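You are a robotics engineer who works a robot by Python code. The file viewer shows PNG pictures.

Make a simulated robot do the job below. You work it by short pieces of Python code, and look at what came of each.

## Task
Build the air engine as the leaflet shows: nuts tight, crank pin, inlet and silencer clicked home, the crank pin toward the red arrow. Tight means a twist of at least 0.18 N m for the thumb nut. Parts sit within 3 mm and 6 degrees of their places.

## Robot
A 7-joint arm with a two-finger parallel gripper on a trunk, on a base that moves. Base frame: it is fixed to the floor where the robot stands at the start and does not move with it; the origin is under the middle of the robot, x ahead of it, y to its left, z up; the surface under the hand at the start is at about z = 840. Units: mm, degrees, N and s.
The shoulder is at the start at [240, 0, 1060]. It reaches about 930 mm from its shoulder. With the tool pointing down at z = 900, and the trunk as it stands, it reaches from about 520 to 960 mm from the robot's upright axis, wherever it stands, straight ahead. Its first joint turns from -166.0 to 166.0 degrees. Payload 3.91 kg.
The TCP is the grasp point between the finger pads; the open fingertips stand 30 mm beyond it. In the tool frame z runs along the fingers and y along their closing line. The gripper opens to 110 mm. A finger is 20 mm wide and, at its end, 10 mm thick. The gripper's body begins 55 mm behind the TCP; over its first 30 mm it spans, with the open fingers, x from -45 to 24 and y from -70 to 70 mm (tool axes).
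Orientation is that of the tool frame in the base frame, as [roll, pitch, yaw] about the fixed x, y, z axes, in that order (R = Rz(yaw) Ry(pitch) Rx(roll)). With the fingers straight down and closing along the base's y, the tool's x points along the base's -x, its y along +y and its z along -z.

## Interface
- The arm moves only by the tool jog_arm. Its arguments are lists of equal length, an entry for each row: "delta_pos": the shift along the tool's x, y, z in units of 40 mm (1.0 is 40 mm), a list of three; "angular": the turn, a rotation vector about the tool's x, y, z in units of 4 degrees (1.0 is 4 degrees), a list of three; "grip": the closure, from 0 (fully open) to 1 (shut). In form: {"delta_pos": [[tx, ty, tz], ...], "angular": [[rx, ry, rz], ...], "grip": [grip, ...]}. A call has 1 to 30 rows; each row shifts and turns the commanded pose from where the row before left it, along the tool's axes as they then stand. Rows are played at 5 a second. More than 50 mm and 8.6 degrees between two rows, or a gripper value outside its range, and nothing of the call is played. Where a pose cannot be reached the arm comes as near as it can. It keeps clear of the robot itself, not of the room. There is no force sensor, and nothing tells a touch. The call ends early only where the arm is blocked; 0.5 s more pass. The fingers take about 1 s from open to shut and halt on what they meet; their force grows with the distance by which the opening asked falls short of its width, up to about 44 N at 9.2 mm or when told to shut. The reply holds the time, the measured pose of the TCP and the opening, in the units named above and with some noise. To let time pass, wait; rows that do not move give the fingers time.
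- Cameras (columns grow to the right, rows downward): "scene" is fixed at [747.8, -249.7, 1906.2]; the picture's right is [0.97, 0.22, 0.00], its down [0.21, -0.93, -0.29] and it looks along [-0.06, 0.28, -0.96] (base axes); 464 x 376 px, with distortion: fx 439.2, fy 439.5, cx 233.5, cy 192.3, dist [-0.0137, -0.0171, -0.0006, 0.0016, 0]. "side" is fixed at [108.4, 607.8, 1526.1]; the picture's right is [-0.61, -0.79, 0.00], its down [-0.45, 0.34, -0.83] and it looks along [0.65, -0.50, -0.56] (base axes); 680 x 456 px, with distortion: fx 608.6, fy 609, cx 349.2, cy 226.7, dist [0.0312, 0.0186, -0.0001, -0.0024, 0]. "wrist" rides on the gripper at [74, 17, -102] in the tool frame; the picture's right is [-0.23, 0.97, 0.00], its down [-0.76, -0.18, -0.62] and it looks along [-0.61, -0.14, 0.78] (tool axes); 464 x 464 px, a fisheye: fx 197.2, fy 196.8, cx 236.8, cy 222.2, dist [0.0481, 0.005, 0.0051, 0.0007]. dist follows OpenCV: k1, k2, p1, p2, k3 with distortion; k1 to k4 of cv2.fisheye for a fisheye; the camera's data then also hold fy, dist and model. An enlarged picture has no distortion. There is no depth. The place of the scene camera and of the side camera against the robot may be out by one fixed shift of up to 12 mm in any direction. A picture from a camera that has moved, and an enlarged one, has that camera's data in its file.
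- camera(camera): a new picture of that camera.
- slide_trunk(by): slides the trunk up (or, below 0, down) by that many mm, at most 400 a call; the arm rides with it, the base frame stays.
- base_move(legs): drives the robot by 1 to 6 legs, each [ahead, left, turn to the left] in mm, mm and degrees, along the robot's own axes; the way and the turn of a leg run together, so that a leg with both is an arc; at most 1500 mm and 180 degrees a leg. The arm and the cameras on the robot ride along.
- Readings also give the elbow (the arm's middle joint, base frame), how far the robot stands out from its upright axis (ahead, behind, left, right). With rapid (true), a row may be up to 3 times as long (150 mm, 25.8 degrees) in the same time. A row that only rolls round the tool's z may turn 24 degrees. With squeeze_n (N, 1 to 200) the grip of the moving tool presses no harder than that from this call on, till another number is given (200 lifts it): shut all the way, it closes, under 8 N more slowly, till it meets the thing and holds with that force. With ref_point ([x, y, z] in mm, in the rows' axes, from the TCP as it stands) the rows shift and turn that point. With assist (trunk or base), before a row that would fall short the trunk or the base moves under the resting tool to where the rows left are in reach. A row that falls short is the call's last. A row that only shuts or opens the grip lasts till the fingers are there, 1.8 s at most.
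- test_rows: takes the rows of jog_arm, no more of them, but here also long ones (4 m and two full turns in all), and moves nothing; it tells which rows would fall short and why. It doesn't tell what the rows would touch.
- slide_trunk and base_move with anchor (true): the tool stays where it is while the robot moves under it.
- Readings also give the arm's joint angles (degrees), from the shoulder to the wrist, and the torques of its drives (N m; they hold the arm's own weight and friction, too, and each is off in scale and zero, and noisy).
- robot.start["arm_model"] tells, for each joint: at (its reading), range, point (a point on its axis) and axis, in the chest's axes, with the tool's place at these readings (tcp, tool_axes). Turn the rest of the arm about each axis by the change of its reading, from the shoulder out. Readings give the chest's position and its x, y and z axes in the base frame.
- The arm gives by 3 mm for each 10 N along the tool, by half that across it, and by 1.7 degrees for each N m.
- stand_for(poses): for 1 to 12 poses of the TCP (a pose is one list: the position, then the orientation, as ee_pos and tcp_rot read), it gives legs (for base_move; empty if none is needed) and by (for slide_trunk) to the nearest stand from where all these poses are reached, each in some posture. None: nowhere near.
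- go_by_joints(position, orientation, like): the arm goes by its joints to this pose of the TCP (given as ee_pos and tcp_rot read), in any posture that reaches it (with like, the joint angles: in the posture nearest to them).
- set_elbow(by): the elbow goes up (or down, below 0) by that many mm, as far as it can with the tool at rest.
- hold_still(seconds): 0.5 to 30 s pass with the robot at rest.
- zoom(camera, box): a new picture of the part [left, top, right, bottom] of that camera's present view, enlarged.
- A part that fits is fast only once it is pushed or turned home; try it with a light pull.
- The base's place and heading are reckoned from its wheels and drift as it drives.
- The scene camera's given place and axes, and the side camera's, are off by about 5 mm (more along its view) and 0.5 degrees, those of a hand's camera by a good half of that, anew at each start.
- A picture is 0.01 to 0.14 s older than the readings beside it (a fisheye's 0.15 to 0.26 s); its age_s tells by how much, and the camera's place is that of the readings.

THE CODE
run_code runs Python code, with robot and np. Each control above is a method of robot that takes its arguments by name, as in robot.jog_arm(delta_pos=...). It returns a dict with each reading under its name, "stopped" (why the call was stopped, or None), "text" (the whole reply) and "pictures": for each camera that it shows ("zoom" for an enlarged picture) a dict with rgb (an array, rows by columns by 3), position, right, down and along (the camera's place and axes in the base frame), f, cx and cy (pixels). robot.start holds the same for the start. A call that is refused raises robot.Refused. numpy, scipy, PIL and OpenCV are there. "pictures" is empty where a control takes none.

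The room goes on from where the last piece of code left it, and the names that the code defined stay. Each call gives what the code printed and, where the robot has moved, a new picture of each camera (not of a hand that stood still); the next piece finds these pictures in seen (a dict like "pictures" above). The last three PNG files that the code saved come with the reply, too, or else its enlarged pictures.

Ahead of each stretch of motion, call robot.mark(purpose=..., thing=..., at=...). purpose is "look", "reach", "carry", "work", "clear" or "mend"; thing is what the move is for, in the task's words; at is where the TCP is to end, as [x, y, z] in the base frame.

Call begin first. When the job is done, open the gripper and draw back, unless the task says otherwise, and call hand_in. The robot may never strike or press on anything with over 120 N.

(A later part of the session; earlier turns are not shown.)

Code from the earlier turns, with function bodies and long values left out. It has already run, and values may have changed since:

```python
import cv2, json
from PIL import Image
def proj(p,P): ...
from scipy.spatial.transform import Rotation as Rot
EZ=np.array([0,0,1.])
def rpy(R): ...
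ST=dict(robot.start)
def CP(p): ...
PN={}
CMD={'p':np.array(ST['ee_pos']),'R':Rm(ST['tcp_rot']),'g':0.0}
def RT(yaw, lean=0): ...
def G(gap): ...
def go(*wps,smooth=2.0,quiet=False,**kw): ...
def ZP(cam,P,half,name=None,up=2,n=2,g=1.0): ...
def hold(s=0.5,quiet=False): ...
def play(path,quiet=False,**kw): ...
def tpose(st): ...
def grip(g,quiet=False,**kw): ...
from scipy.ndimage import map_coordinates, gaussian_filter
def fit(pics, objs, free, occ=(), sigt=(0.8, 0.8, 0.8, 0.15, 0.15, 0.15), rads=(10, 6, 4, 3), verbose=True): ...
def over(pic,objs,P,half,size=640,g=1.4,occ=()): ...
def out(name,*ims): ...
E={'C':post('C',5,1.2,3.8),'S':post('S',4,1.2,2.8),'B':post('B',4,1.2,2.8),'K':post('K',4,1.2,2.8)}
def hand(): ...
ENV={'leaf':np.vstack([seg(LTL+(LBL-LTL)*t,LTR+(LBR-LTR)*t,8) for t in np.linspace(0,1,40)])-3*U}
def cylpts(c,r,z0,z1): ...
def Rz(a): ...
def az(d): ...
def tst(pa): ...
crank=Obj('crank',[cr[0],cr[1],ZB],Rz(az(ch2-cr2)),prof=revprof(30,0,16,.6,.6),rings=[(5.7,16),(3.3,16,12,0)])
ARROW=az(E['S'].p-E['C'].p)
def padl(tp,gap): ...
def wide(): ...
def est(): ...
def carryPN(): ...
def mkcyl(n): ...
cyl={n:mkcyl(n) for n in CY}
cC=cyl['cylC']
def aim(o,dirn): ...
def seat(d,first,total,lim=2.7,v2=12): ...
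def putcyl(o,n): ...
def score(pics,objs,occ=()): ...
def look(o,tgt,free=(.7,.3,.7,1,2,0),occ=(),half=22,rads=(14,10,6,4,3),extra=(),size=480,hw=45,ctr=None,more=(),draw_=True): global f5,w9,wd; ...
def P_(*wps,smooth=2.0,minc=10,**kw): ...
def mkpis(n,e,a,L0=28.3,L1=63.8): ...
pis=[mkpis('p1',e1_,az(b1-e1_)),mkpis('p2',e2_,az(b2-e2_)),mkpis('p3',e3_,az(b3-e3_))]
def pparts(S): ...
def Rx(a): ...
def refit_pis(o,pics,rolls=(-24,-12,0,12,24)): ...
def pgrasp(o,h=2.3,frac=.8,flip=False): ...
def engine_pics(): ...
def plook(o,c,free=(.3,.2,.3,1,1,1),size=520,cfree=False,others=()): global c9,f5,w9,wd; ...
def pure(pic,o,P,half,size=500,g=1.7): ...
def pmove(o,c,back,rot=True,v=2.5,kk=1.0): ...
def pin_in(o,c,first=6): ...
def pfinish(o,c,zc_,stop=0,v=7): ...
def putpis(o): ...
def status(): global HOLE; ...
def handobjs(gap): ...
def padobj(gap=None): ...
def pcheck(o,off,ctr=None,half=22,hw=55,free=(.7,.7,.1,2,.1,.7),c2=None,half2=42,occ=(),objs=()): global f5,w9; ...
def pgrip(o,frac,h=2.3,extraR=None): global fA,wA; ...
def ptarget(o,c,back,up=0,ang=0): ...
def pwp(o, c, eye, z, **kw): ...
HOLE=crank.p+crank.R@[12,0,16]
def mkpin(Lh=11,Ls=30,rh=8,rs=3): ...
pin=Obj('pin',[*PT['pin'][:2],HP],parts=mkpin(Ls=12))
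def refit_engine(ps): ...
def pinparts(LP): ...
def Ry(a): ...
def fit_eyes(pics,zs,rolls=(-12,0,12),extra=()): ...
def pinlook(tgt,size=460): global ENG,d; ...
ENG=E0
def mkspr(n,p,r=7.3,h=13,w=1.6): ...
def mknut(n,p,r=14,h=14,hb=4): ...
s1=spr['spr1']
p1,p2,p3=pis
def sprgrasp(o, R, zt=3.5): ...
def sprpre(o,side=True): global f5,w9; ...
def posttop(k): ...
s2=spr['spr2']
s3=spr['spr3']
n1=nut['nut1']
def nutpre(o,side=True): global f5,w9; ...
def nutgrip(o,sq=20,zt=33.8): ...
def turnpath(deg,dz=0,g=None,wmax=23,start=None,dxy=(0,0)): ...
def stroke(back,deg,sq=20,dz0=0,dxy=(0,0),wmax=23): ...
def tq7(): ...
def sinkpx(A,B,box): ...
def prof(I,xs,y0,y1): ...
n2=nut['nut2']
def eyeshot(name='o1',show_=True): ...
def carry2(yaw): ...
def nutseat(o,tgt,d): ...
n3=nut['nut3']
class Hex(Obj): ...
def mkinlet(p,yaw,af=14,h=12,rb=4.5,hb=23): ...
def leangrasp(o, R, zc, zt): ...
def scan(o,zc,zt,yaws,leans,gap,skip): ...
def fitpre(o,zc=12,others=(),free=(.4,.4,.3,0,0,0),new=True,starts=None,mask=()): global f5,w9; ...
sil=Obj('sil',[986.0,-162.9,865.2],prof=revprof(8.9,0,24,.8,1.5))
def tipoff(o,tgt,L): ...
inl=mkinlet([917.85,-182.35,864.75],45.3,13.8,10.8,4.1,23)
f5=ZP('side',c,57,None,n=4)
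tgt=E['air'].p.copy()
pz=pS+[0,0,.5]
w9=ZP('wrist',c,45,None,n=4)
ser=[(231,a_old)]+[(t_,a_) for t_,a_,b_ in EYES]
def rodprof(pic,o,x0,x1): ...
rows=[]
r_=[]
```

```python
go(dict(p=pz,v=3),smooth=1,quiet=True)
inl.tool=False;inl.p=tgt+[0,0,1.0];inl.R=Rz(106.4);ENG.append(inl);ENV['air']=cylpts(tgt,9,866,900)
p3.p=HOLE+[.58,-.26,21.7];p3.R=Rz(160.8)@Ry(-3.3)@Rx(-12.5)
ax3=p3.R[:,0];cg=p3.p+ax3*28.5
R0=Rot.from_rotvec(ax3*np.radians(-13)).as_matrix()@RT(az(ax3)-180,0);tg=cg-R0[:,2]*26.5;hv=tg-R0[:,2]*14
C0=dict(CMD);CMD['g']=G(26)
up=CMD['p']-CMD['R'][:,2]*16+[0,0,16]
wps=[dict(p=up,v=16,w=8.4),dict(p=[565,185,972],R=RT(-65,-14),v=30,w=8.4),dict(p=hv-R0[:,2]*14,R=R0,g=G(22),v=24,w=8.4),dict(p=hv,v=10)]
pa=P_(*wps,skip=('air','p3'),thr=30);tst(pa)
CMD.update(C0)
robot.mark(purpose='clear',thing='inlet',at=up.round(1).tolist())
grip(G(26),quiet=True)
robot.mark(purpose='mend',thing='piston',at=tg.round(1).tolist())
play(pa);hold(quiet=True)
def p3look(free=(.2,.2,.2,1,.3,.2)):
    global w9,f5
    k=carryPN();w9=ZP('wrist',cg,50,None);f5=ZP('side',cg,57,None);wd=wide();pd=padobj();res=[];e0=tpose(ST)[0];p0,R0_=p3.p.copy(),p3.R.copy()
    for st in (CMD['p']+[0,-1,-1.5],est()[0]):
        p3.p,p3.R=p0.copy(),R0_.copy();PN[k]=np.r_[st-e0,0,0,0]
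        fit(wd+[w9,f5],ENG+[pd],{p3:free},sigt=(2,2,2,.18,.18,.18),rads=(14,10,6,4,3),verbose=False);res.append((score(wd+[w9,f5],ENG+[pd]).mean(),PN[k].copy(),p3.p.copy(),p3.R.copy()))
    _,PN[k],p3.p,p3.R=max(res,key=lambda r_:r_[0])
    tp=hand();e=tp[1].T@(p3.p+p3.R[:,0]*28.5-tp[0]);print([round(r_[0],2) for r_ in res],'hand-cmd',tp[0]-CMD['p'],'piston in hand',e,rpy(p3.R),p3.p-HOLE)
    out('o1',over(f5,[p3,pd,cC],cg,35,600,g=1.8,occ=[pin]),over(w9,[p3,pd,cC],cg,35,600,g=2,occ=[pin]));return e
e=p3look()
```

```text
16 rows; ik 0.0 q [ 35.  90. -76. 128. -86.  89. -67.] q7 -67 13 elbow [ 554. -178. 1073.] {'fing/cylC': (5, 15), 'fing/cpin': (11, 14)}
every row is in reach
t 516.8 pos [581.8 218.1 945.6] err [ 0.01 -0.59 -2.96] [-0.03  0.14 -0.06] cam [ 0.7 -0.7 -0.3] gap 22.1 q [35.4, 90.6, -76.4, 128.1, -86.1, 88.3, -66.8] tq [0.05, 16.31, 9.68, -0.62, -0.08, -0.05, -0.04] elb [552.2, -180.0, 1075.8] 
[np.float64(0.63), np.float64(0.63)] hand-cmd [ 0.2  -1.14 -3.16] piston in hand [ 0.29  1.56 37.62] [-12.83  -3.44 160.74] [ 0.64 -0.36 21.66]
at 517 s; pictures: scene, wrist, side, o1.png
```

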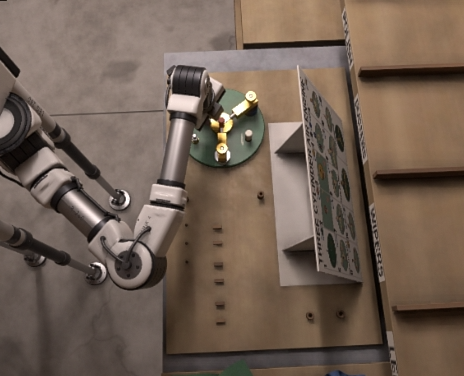

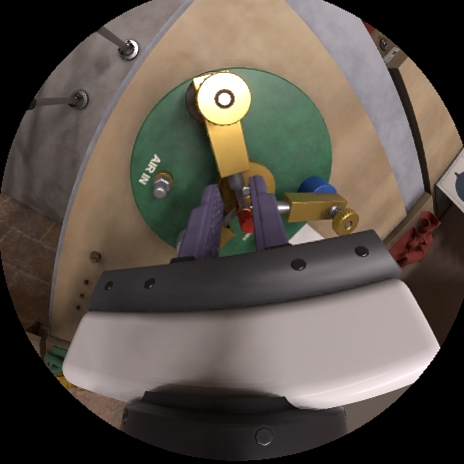

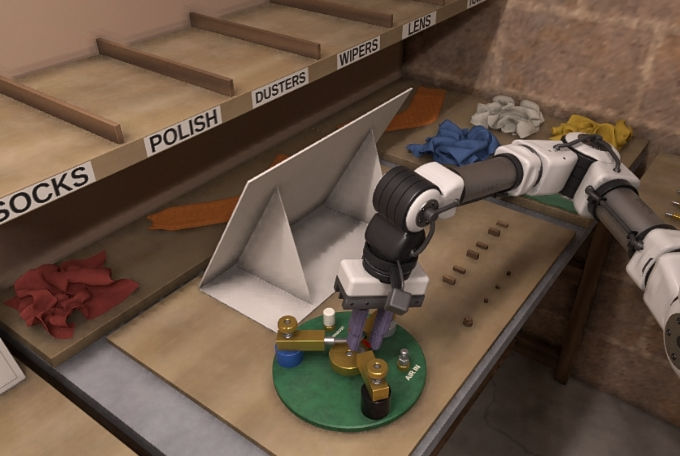

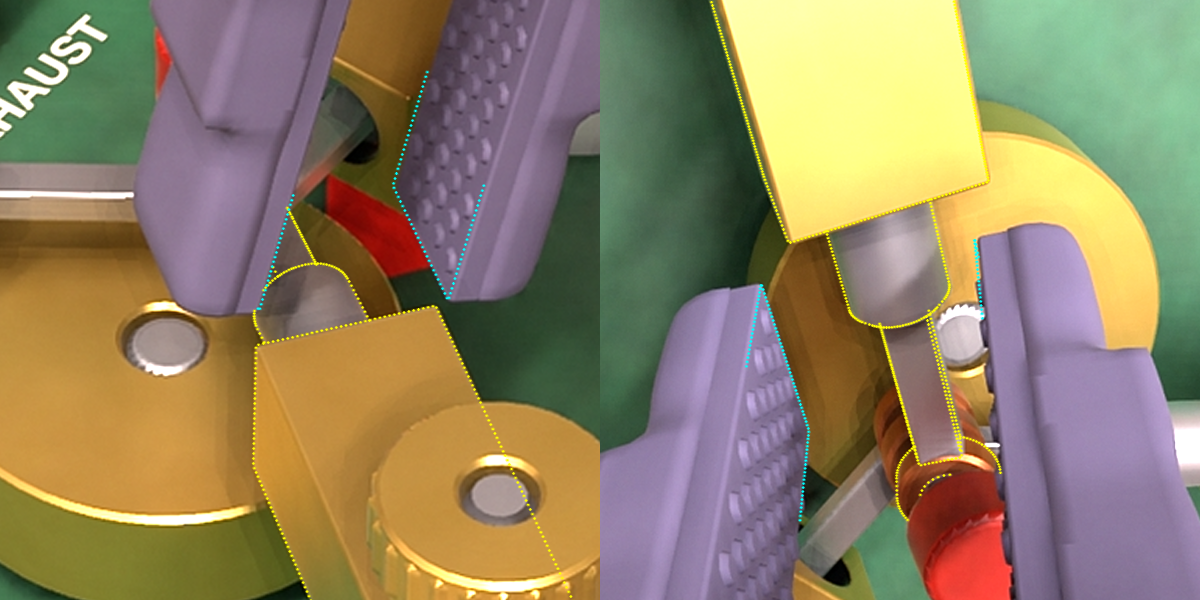

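```python
R=CMD['R'];go(dict(p=CMD['p']+R@[e[0]*.5,e[1],4],v=6),dict(p=CMD['p']+R@[e[0]*.5,e[1],e[2]-26.6],v=6),smooth=1.5,quiet=True)
grip(1.0,squeeze_n=10)
c=CMD['p']+R@[0,0,26.6];ax3=p3.R[:,0]
wps=[]
for t in (.5,1):
    Rc=Rot.from_rotvec(ax3*np.radians(13*t)).as_matrix();wps.append(dict(p=c+[0,0,-.6*t]+Rc@(CMD['p']-c),R=Rc@R,w=3,v=3))
go(*wps,smooth=1);hold(quiet=True)
p3.R=Rz(160.7)@Ry(-3.4)
e=p3look(free=(.5,.5,1,4,1,.5));print(ST['joint torques'])
a,b=eyeshot('o2')
```

```text
t 520.2 pos [583.3 221.7 935.1] err [ 0.3  -0.8  -3.07] [-0.03  0.14 -0.06] cam [-0.8 -1.   0.3] gap 10.7 q [34.9, 90.1, -77.8, 127.9, -87.4, 87.6, -66.6] tq [-0.1, 16.79, 9.84, 0.06, -0.2, -0.07, -0.03] elb [554.8, -176.5, 1072.1] 
t 521.7 pos [583.5 226.9 935.7] err [-1.51 -1.22 -2.55] [ 0.4  -0.05 -0.13] cam [ 1.8 -0.1  0.5] gap 10.7 q [27.5, 95.0, -80.3, 120.5, -80.9, 95.4, -66.8] tq [0.16, 17.61, 7.48, 0.47, 0.26, 0.71, -0.06] elb [573.4, -133.0, 1103.7] 
[np.float64(0.64), np.float64(0.64)] hand-cmd [ 0.17 -1.56 -1.65] piston in hand [ 0.25 -0.11 27.39] [ -0.04  -2.98 160.09] [ 0.49 -1.05 21.97]
[0.88, 16.67, 7.57, 0.51, 0.19, 0.75, -0.14]
at 522 s; pictures: scene, wrist, side, o1.png, o2.png
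```

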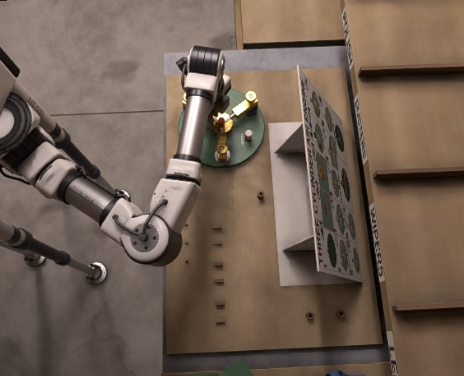

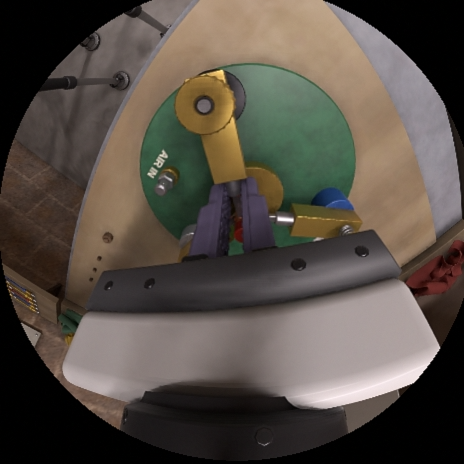

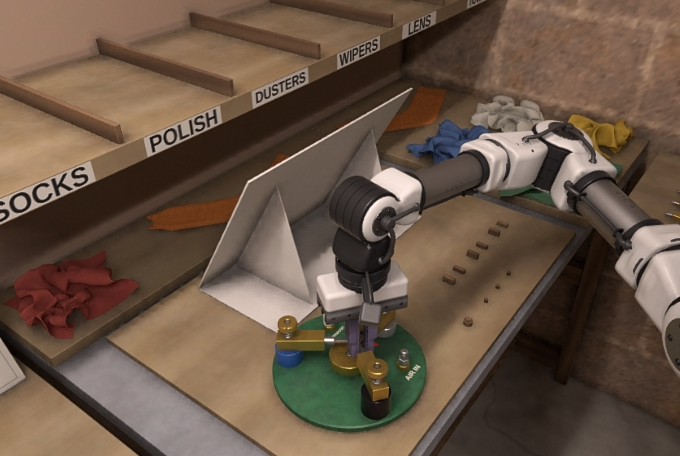

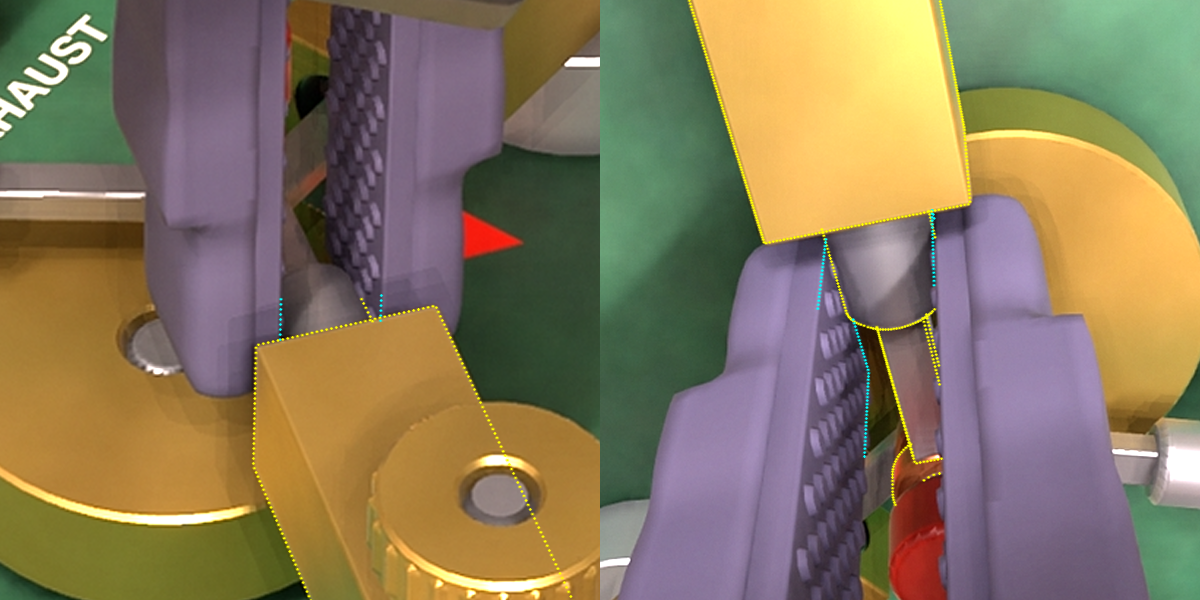

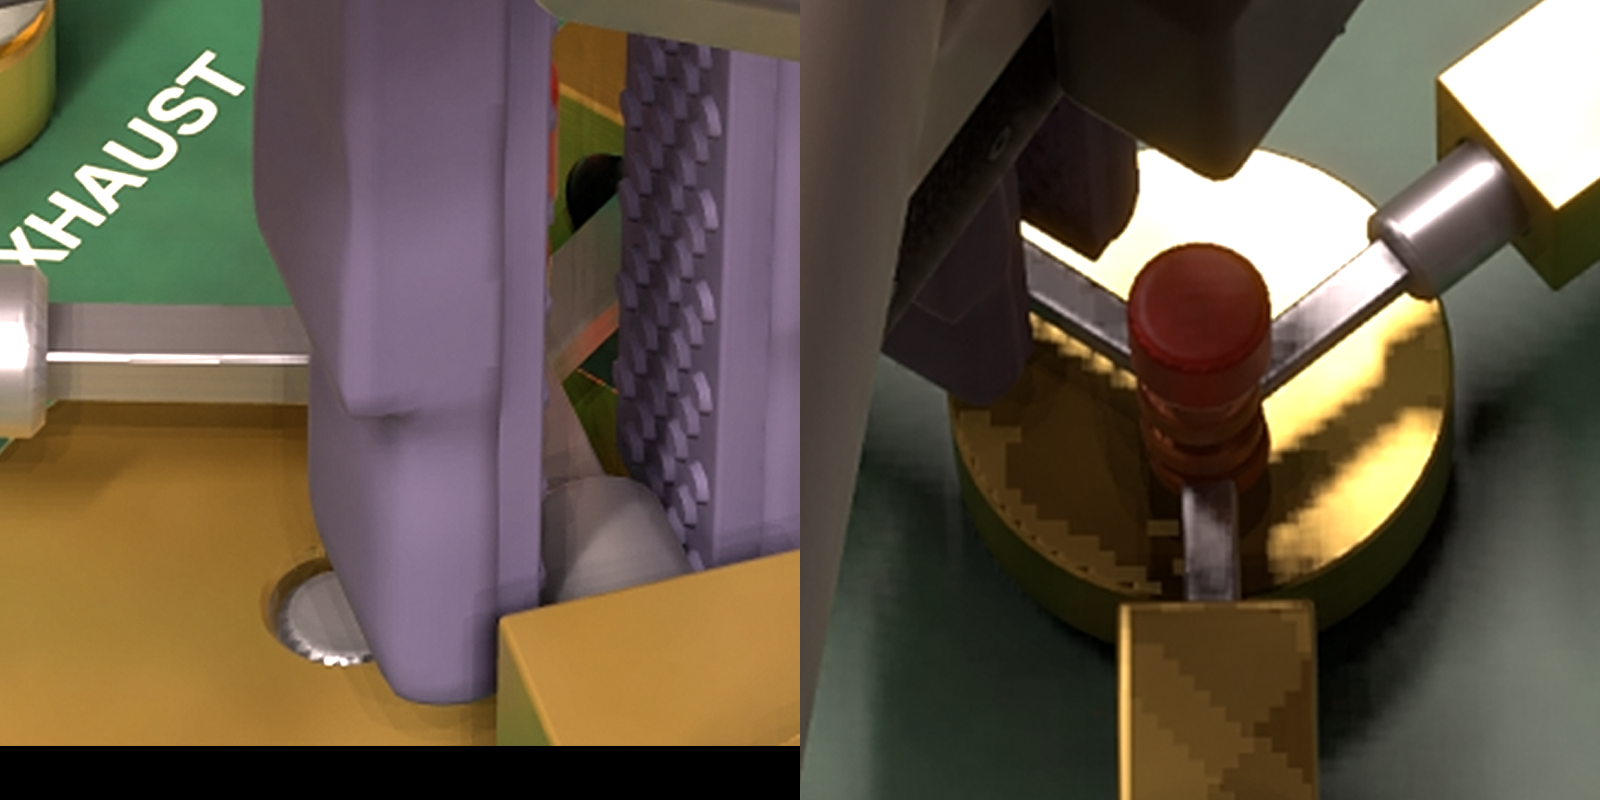

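```python
C0=dict(CMD);CMD['g']=G(24)
fin=np.array([560,70,1030.])
pa=P_(dict(p=CMD['p']+[0,0,42],v=18),dict(p=[578,190,1012],g=G(50),v=34),dict(p=fin,g=G(90),v=40),skip=('p3',))
CMD.update(C0)
robot.mark(purpose='clear',thing='piston',at=fin.tolist())
grip(G(24),quiet=True,squeeze_n=200);play(pa)
def p3roll(a_):
    s,I,nn=rodprof(a_,p3,12,22);g=np.linalg.norm(np.gradient(gaussian_filter(np.sqrt(I),(4,0)),axis=0),axis=1)*2.5
    lo=s[(g*(s<-2.6)*(s>-4.2)).argmax()];hi=s[(g*(s>2.5)*(s<4.3)).argmax()];m=(s>lo+.6)&(s<lo+3.2);b_=gaussian_filter(I.mean(1),4);pk=s[m][b_[m].argmax()]
    return round(lo,2),round(pk,2),round(hi,2),'side',round(pk-lo,2),'top',round(hi-pk,2)
a,b=eyeshot(show_=False);print(ST['time_s'],p3roll(a),'before',p3roll(ser[5][1]))
out('o1',over(ser[5][1],[],HOLE+[0,0,16],22,700,g=1.8),over(a,[],HOLE+[0,0,16],22,700,g=1.8))
```

```text
9 rows; ik 0.0 q [ 52.  96. -62. 130. -67. 107. -78.] q7 -78 -67 elbow [ 483. -262. 1115.] {'fing/cylC': (5, 1)}
t 525.2 pos [ 559.4   66.5 1026.8] err [-0.6 -3.5 -3.2] [ 0.31 -0.02  0.17] cam [0.8 0.  1.4] gap 90.5 q [57.3, 104.4, -66.2, 130.1, -63.4, 97.9, -83.2] tq [-0.58, 15.45, 8.06, -1.59, -0.07, 0.14, -0.01] elb [453.4, -272.4, 1168.7] 
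525.2 (np.float64(-3.5), np.float64(-1.86), np.float64(3.32), 'side', np.float64(1.64), 'top', np.float64(5.18)) before (np.float64(-4.08), np.float64(-1.6), np.float64(2.96), 'side', np.float64(2.48), 'top', np.float64(4.56))
at 525 s; pictures: scene, wrist, side, o1.png
```

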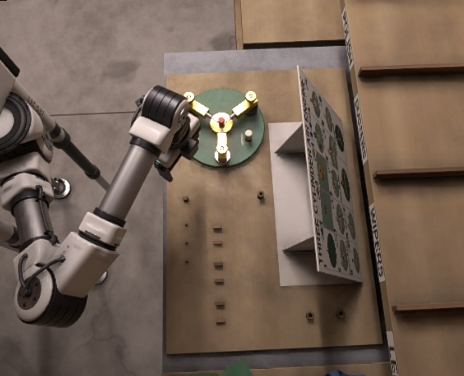

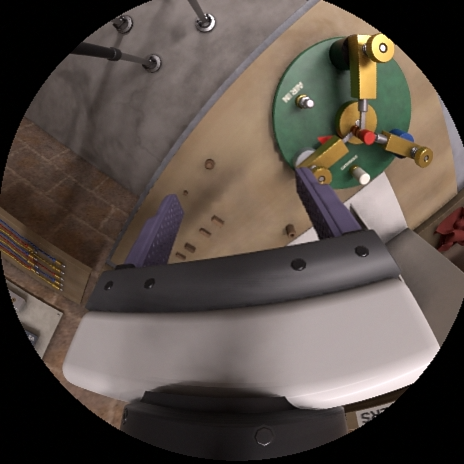

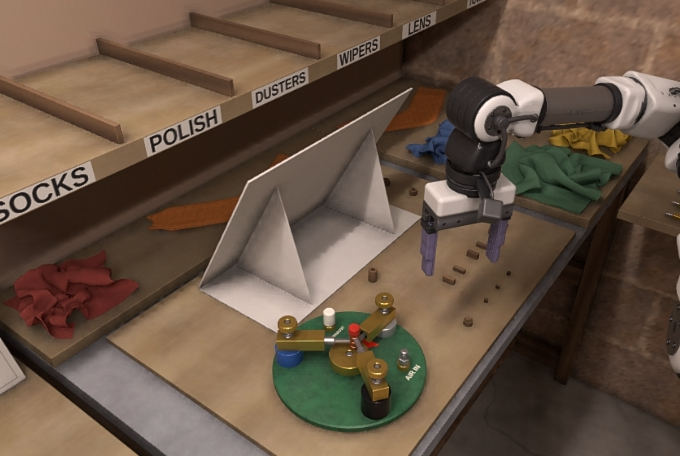

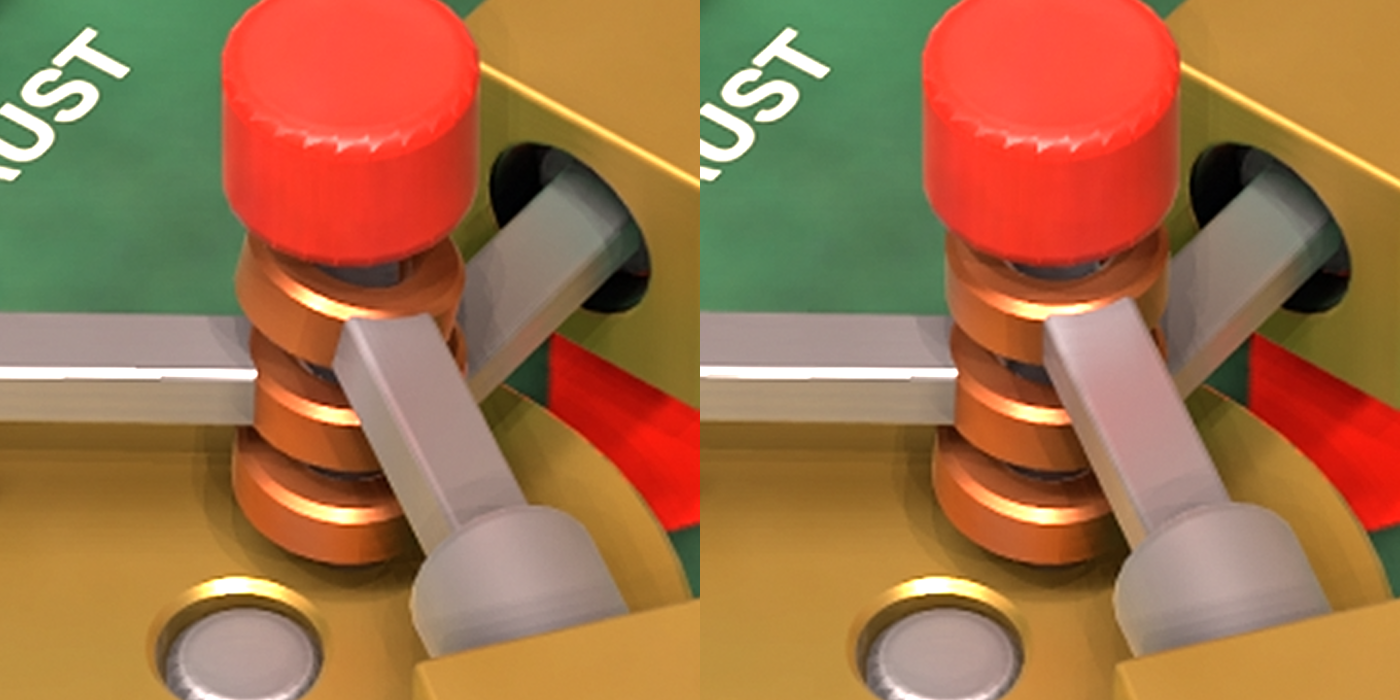

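```python
ims=[over(a,[],HOLE+[0,0,16],20,560,g=1.8)]
for s_ in (5,10):
    hold(s_,quiet=True);a,b=eyeshot(show_=False);print(ST['time_s'],p3roll(a));ims.append(over(a,[],HOLE+[0,0,16],20,560,g=1.8))
out('o1',*ims)
```

```text
530.2 (np.float64(-3.5), np.float64(-1.86), np.float64(3.32), 'side', np.float64(1.64), 'top', np.float64(5.18))
540.2 (np.float64(-3.5), np.float64(-1.86), np.float64(3.34), 'side', np.float64(1.64), 'top', np.float64(5.2))
at 540 s; pictures: scene, wrist, side, o1.png
```

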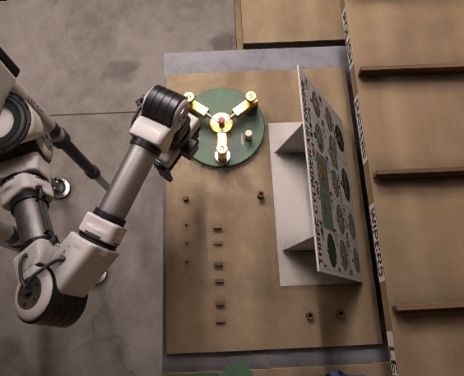

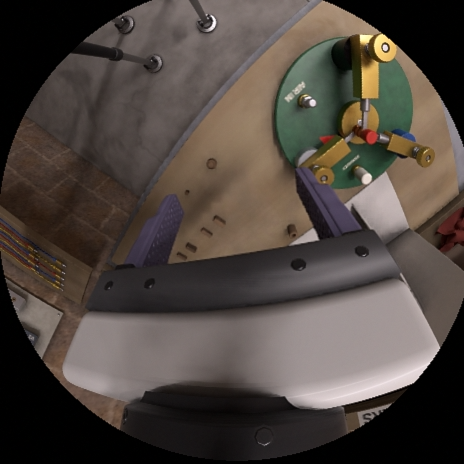

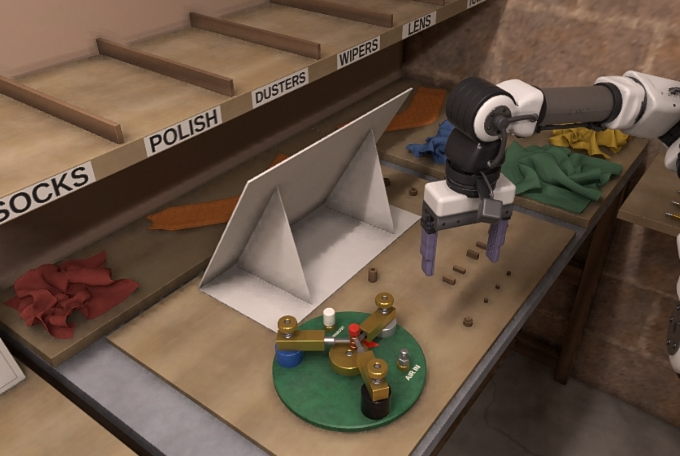

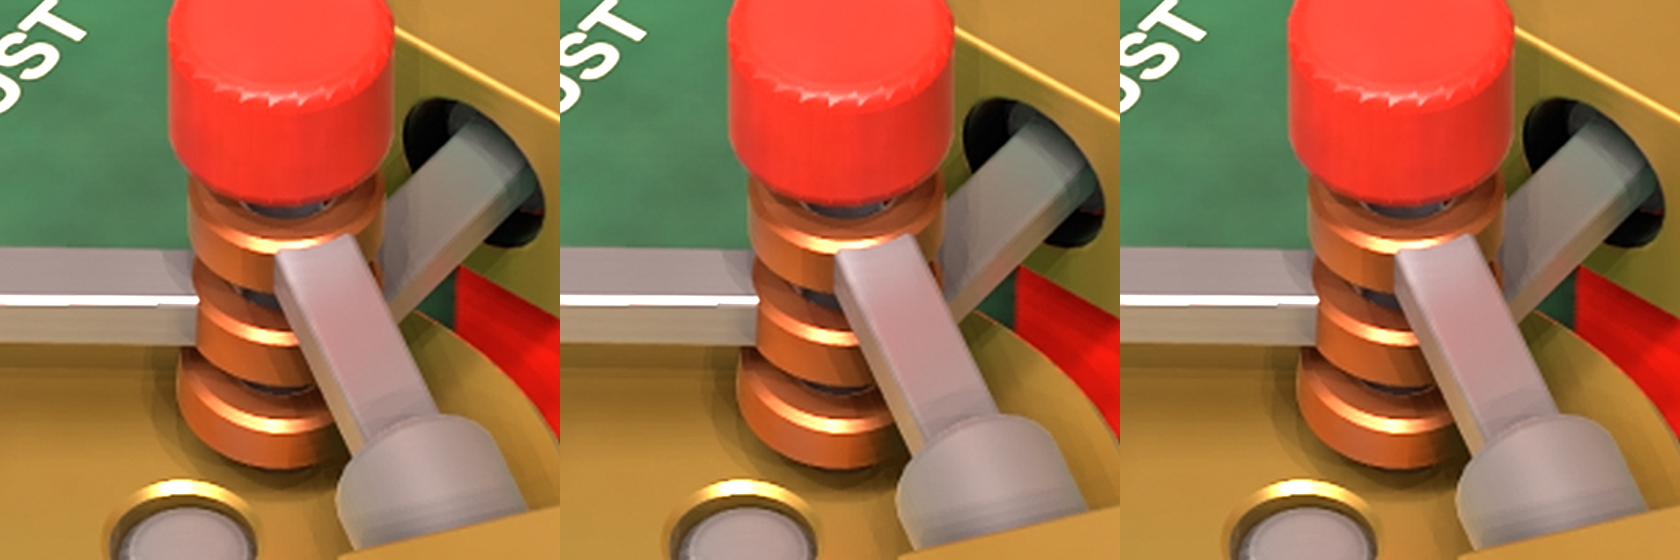

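```python
ea,eb,ec=engine_pics()
for o in pis: o.parts[1].box=([6,-2.83,-2.1],[28.3,2.83,2.1]);o.parts[1].polys=[]
fit([ea,eb,ec],ENG,{**{o:(.4,.4,.3,1,1,1) for o in cyl.values()},pin:(.5,.5,.5,.3,.3,0),crank:(.2,.2,.1,0,0,0),**{o:(.5,.5,.5,1,1,0) for o in (n1,n2,n3,sil,inl,s1,s2,s3)}},sigt=None,rads=(8,5,3),verbose=False)
k=carryPN();c=HOLE+[0,0,16];w9=ZP('wrist',c,39,None,n=4);wd=wide();a['hand']=True
fit(wd+[w9],[o for o in ENG if o not in pis],{pin:(.01,.01,.01,0,0,0)},sigt=(3,3,3,.2,.2,.2),rads=(14,10,6,4,3),verbose=False,occ=pis)
for r0 in (-7,-3,2):
    p3.p=HOLE+[.5,-.6,21.7];p3.R=Rz(160.5)@Ry(-3.3)@Rx(r0);p1.R=Rz(-74.6)@Ry(-.4)@Rx(-r0)
    fit([w9,a,b],pis,{o:(.5,.5,1,6,1,.5) for o in pis},sigt=None,rads=(8,5,3,3),verbose=False,occ=list(cyl.values())+[pin]);print(r0,score([w9,a,b],[p3],occ=[pin,p1,p2,cC]).round(2));status()
print('pin',pin.p,'azimuth from crank centre',az(pin.p-crank.p),'arrow',ARROW)
for o,kk in ((n1,'S'),(n3,'B'),(n2,'K'),(s1,'S'),(s2,'B'),(s3,'K'),(sil,'exh'),(inl,'air')): print(o.name,(o.p-E[kk].p).round(1),rpy(o.R).round(1))
out('o1',over(ea,[],E['plate'].p+[0,0,25],112,900,g=1.5),over(ec,[],E['plate'].p+[0,0,25],112,900,g=1.1))
st0=robot.start['pictures'];now={c_:robot.camera(camera=c_)['pictures'][c_]['rgb'] for c_ in ('side','scene')}
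Image.fromarray(np.hstack([st0['side']['rgb'],now['side']])).save('o2.png');Image.fromarray(np.hstack([st0['scene']['rgb'],now['scene']])).resize((1856,752)).save('o3.png')
```

```text
-7 [0.77 0.61 0.83]
crank [607.83 229.65 869.72] -74.0 [('cylA', [0.5, 0.0, -127.9]), ('cylB', [0.1, 0.3, 104.4]), ('cylC', [0.7, -0.2, -20.4])] [('p1', [0.69, 0.14, 5.86], [7.0, 0.3, -74.3]), ('p2', [0.14, -0.34, 13.8], [0.9, -2.1, 53.0]), ('p3', [0.3, -0.56, 22.85], [-3.8, -2.3, 160.3])]
-3 [0.77 0.56 0.81]
crank [607.83 229.65 869.72] -74.0 [('cylA', [0.5, 0.0, -127.9]), ('cylB', [0.1, 0.3, 104.4]), ('cylC', [0.7, -0.2, -20.4])] [('p1', [0.7, 0.14, 5.85], [3.7, 0.4, -74.3]), ('p2', [0.19, -0.31, 13.74], [1.5, -2.2, 53.1]), ('p3', [0.3, -0.51, 22.7], [-1.1, -2.6, 160.4])]
2 [0.77 0.54 0.78]
crank [607.83 229.65 869.72] -74.0 [('cylA', [0.5, 0.0, -127.9]), ('cylB', [0.1, 0.3, 104.4]), ('cylC', [0.7, -0.2, -20.4])] [('p1', [0.65, 0.06, 5.86], [-1.6, -0.4, -74.6]), ('p2', [0.21, -0.29, 13.72], [2.0, -2.2, 53.1]), ('p3', [0.29, -0.52, 22.64], [0.6, -2.7, 160.3])]
pin [611.44 217.96 876.06] azimuth from crank centre -72.83838789080187 arrow -74.13152781614565
nut1 [ -0.1   0.3 -12.8] [ 0.3 -0.5 -0. ]
nut3 [ -0.1   0.2 -13.2] [0. 0. 0.]
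nut2 [ -0.1   0.2 -13.4] [-0.3  0.2 -0. ]
spr1 [ -0.9  -0.4 -24.2] [0.  0.1 0. ]
spr2 [  0.8   0.2 -24.9] [-0.1  0.3 -0. ]
spr3 [ -0.3  -0.3 -24.4] [-0. -0.  0.]
sil [-0.2  0.3  1.4] [-0.3 -0.2  0. ]
inlet [0.  0.3 0.8] [  0.2  -0.7 106.4]
at 540 s; pictures: o1.png, o2.png, o3.png
```

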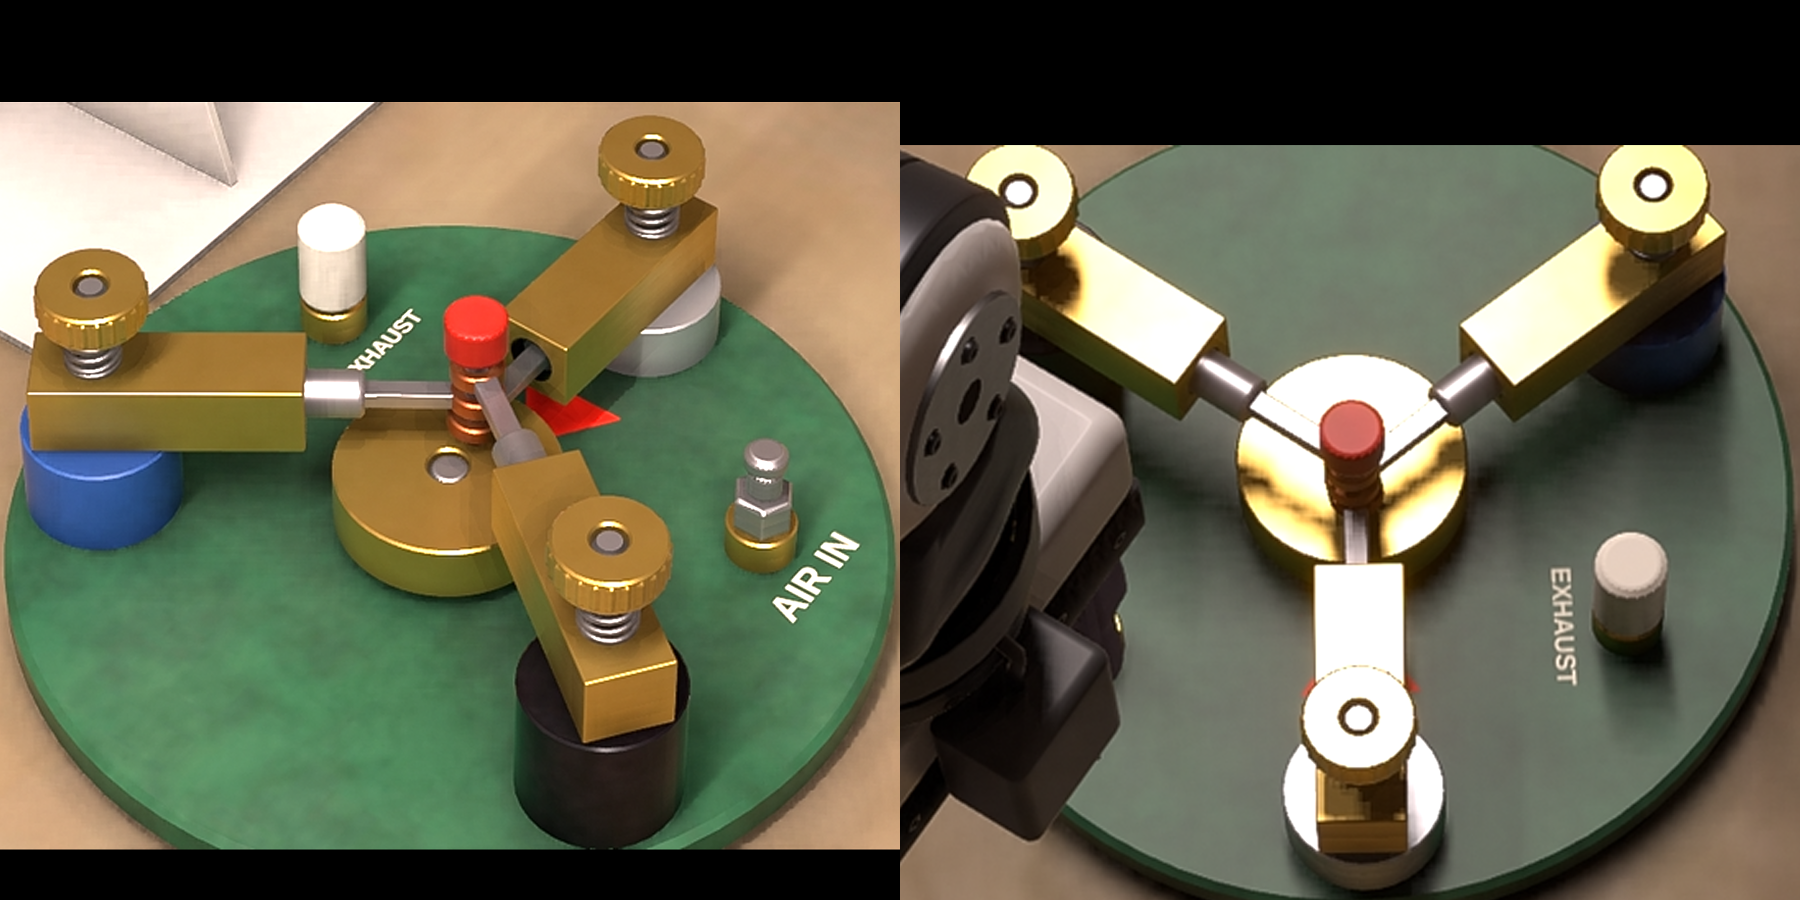

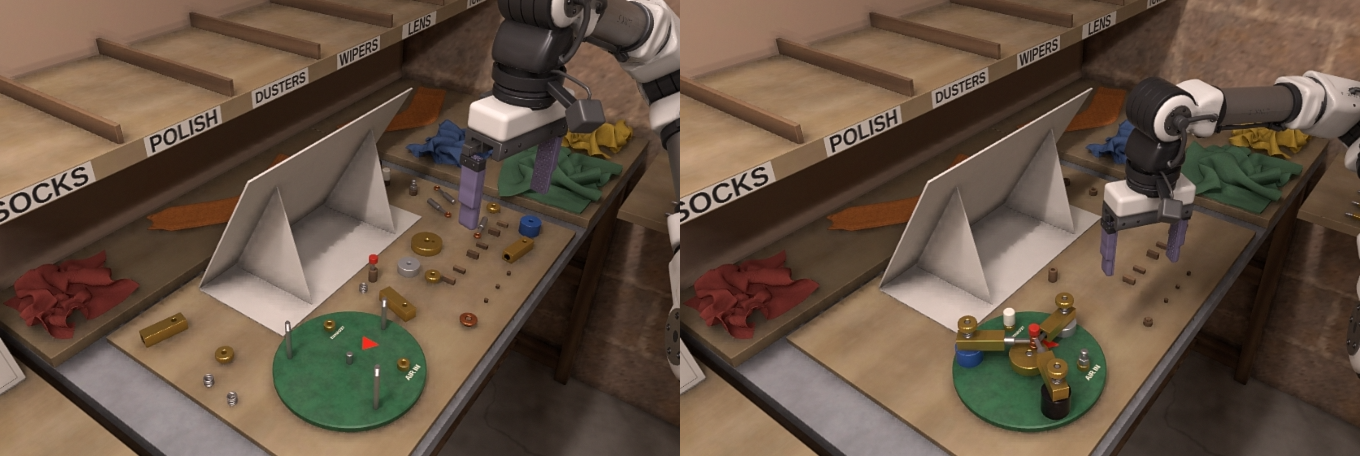

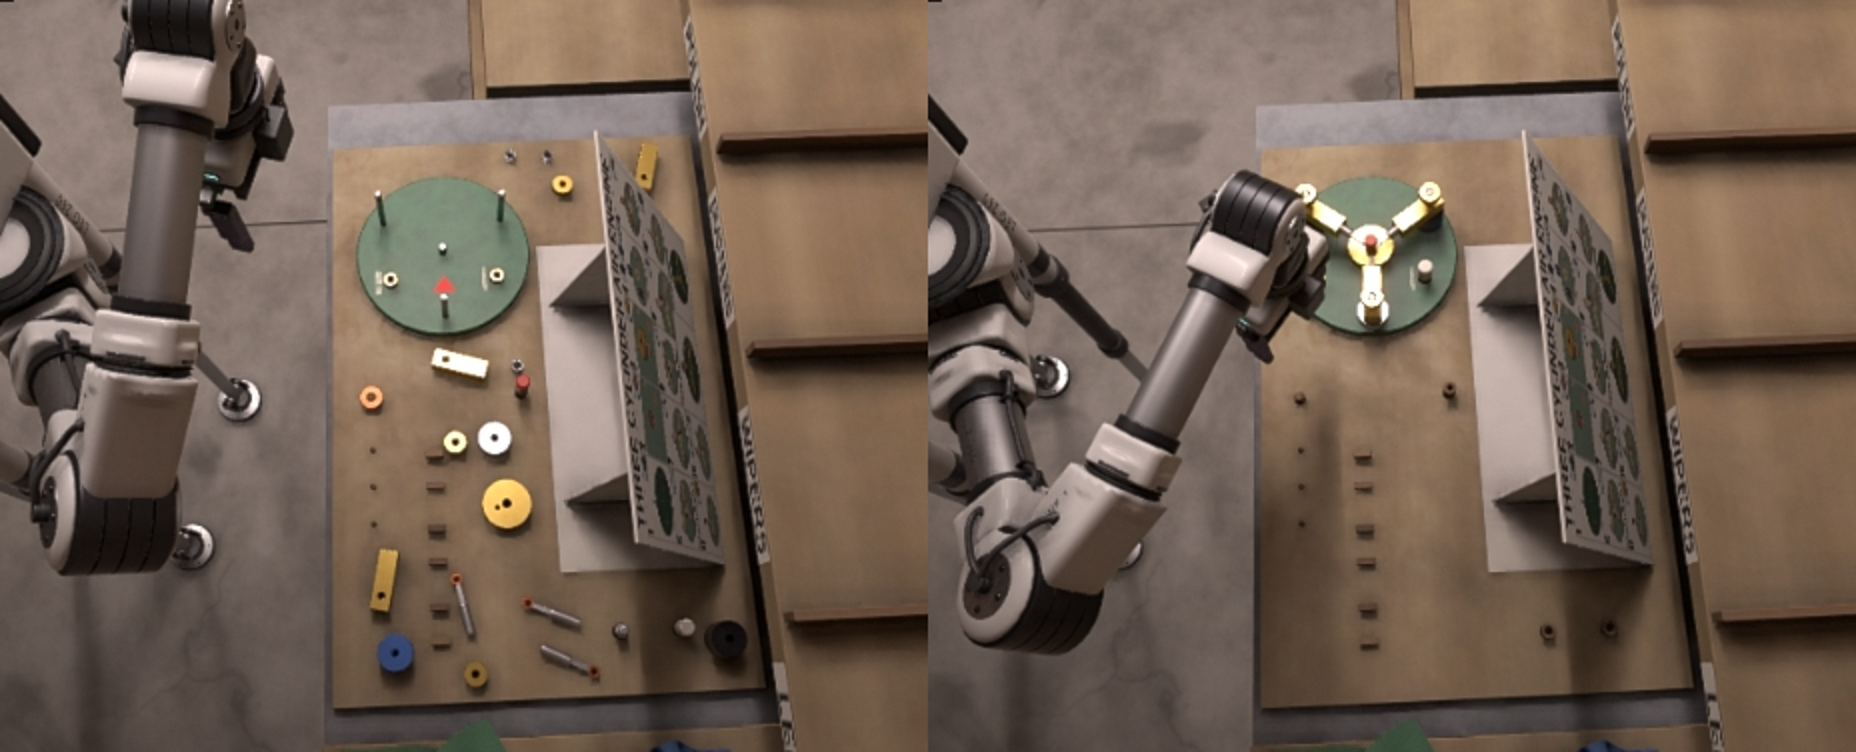

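Request:
hand_in()

```text
Handed in.
```

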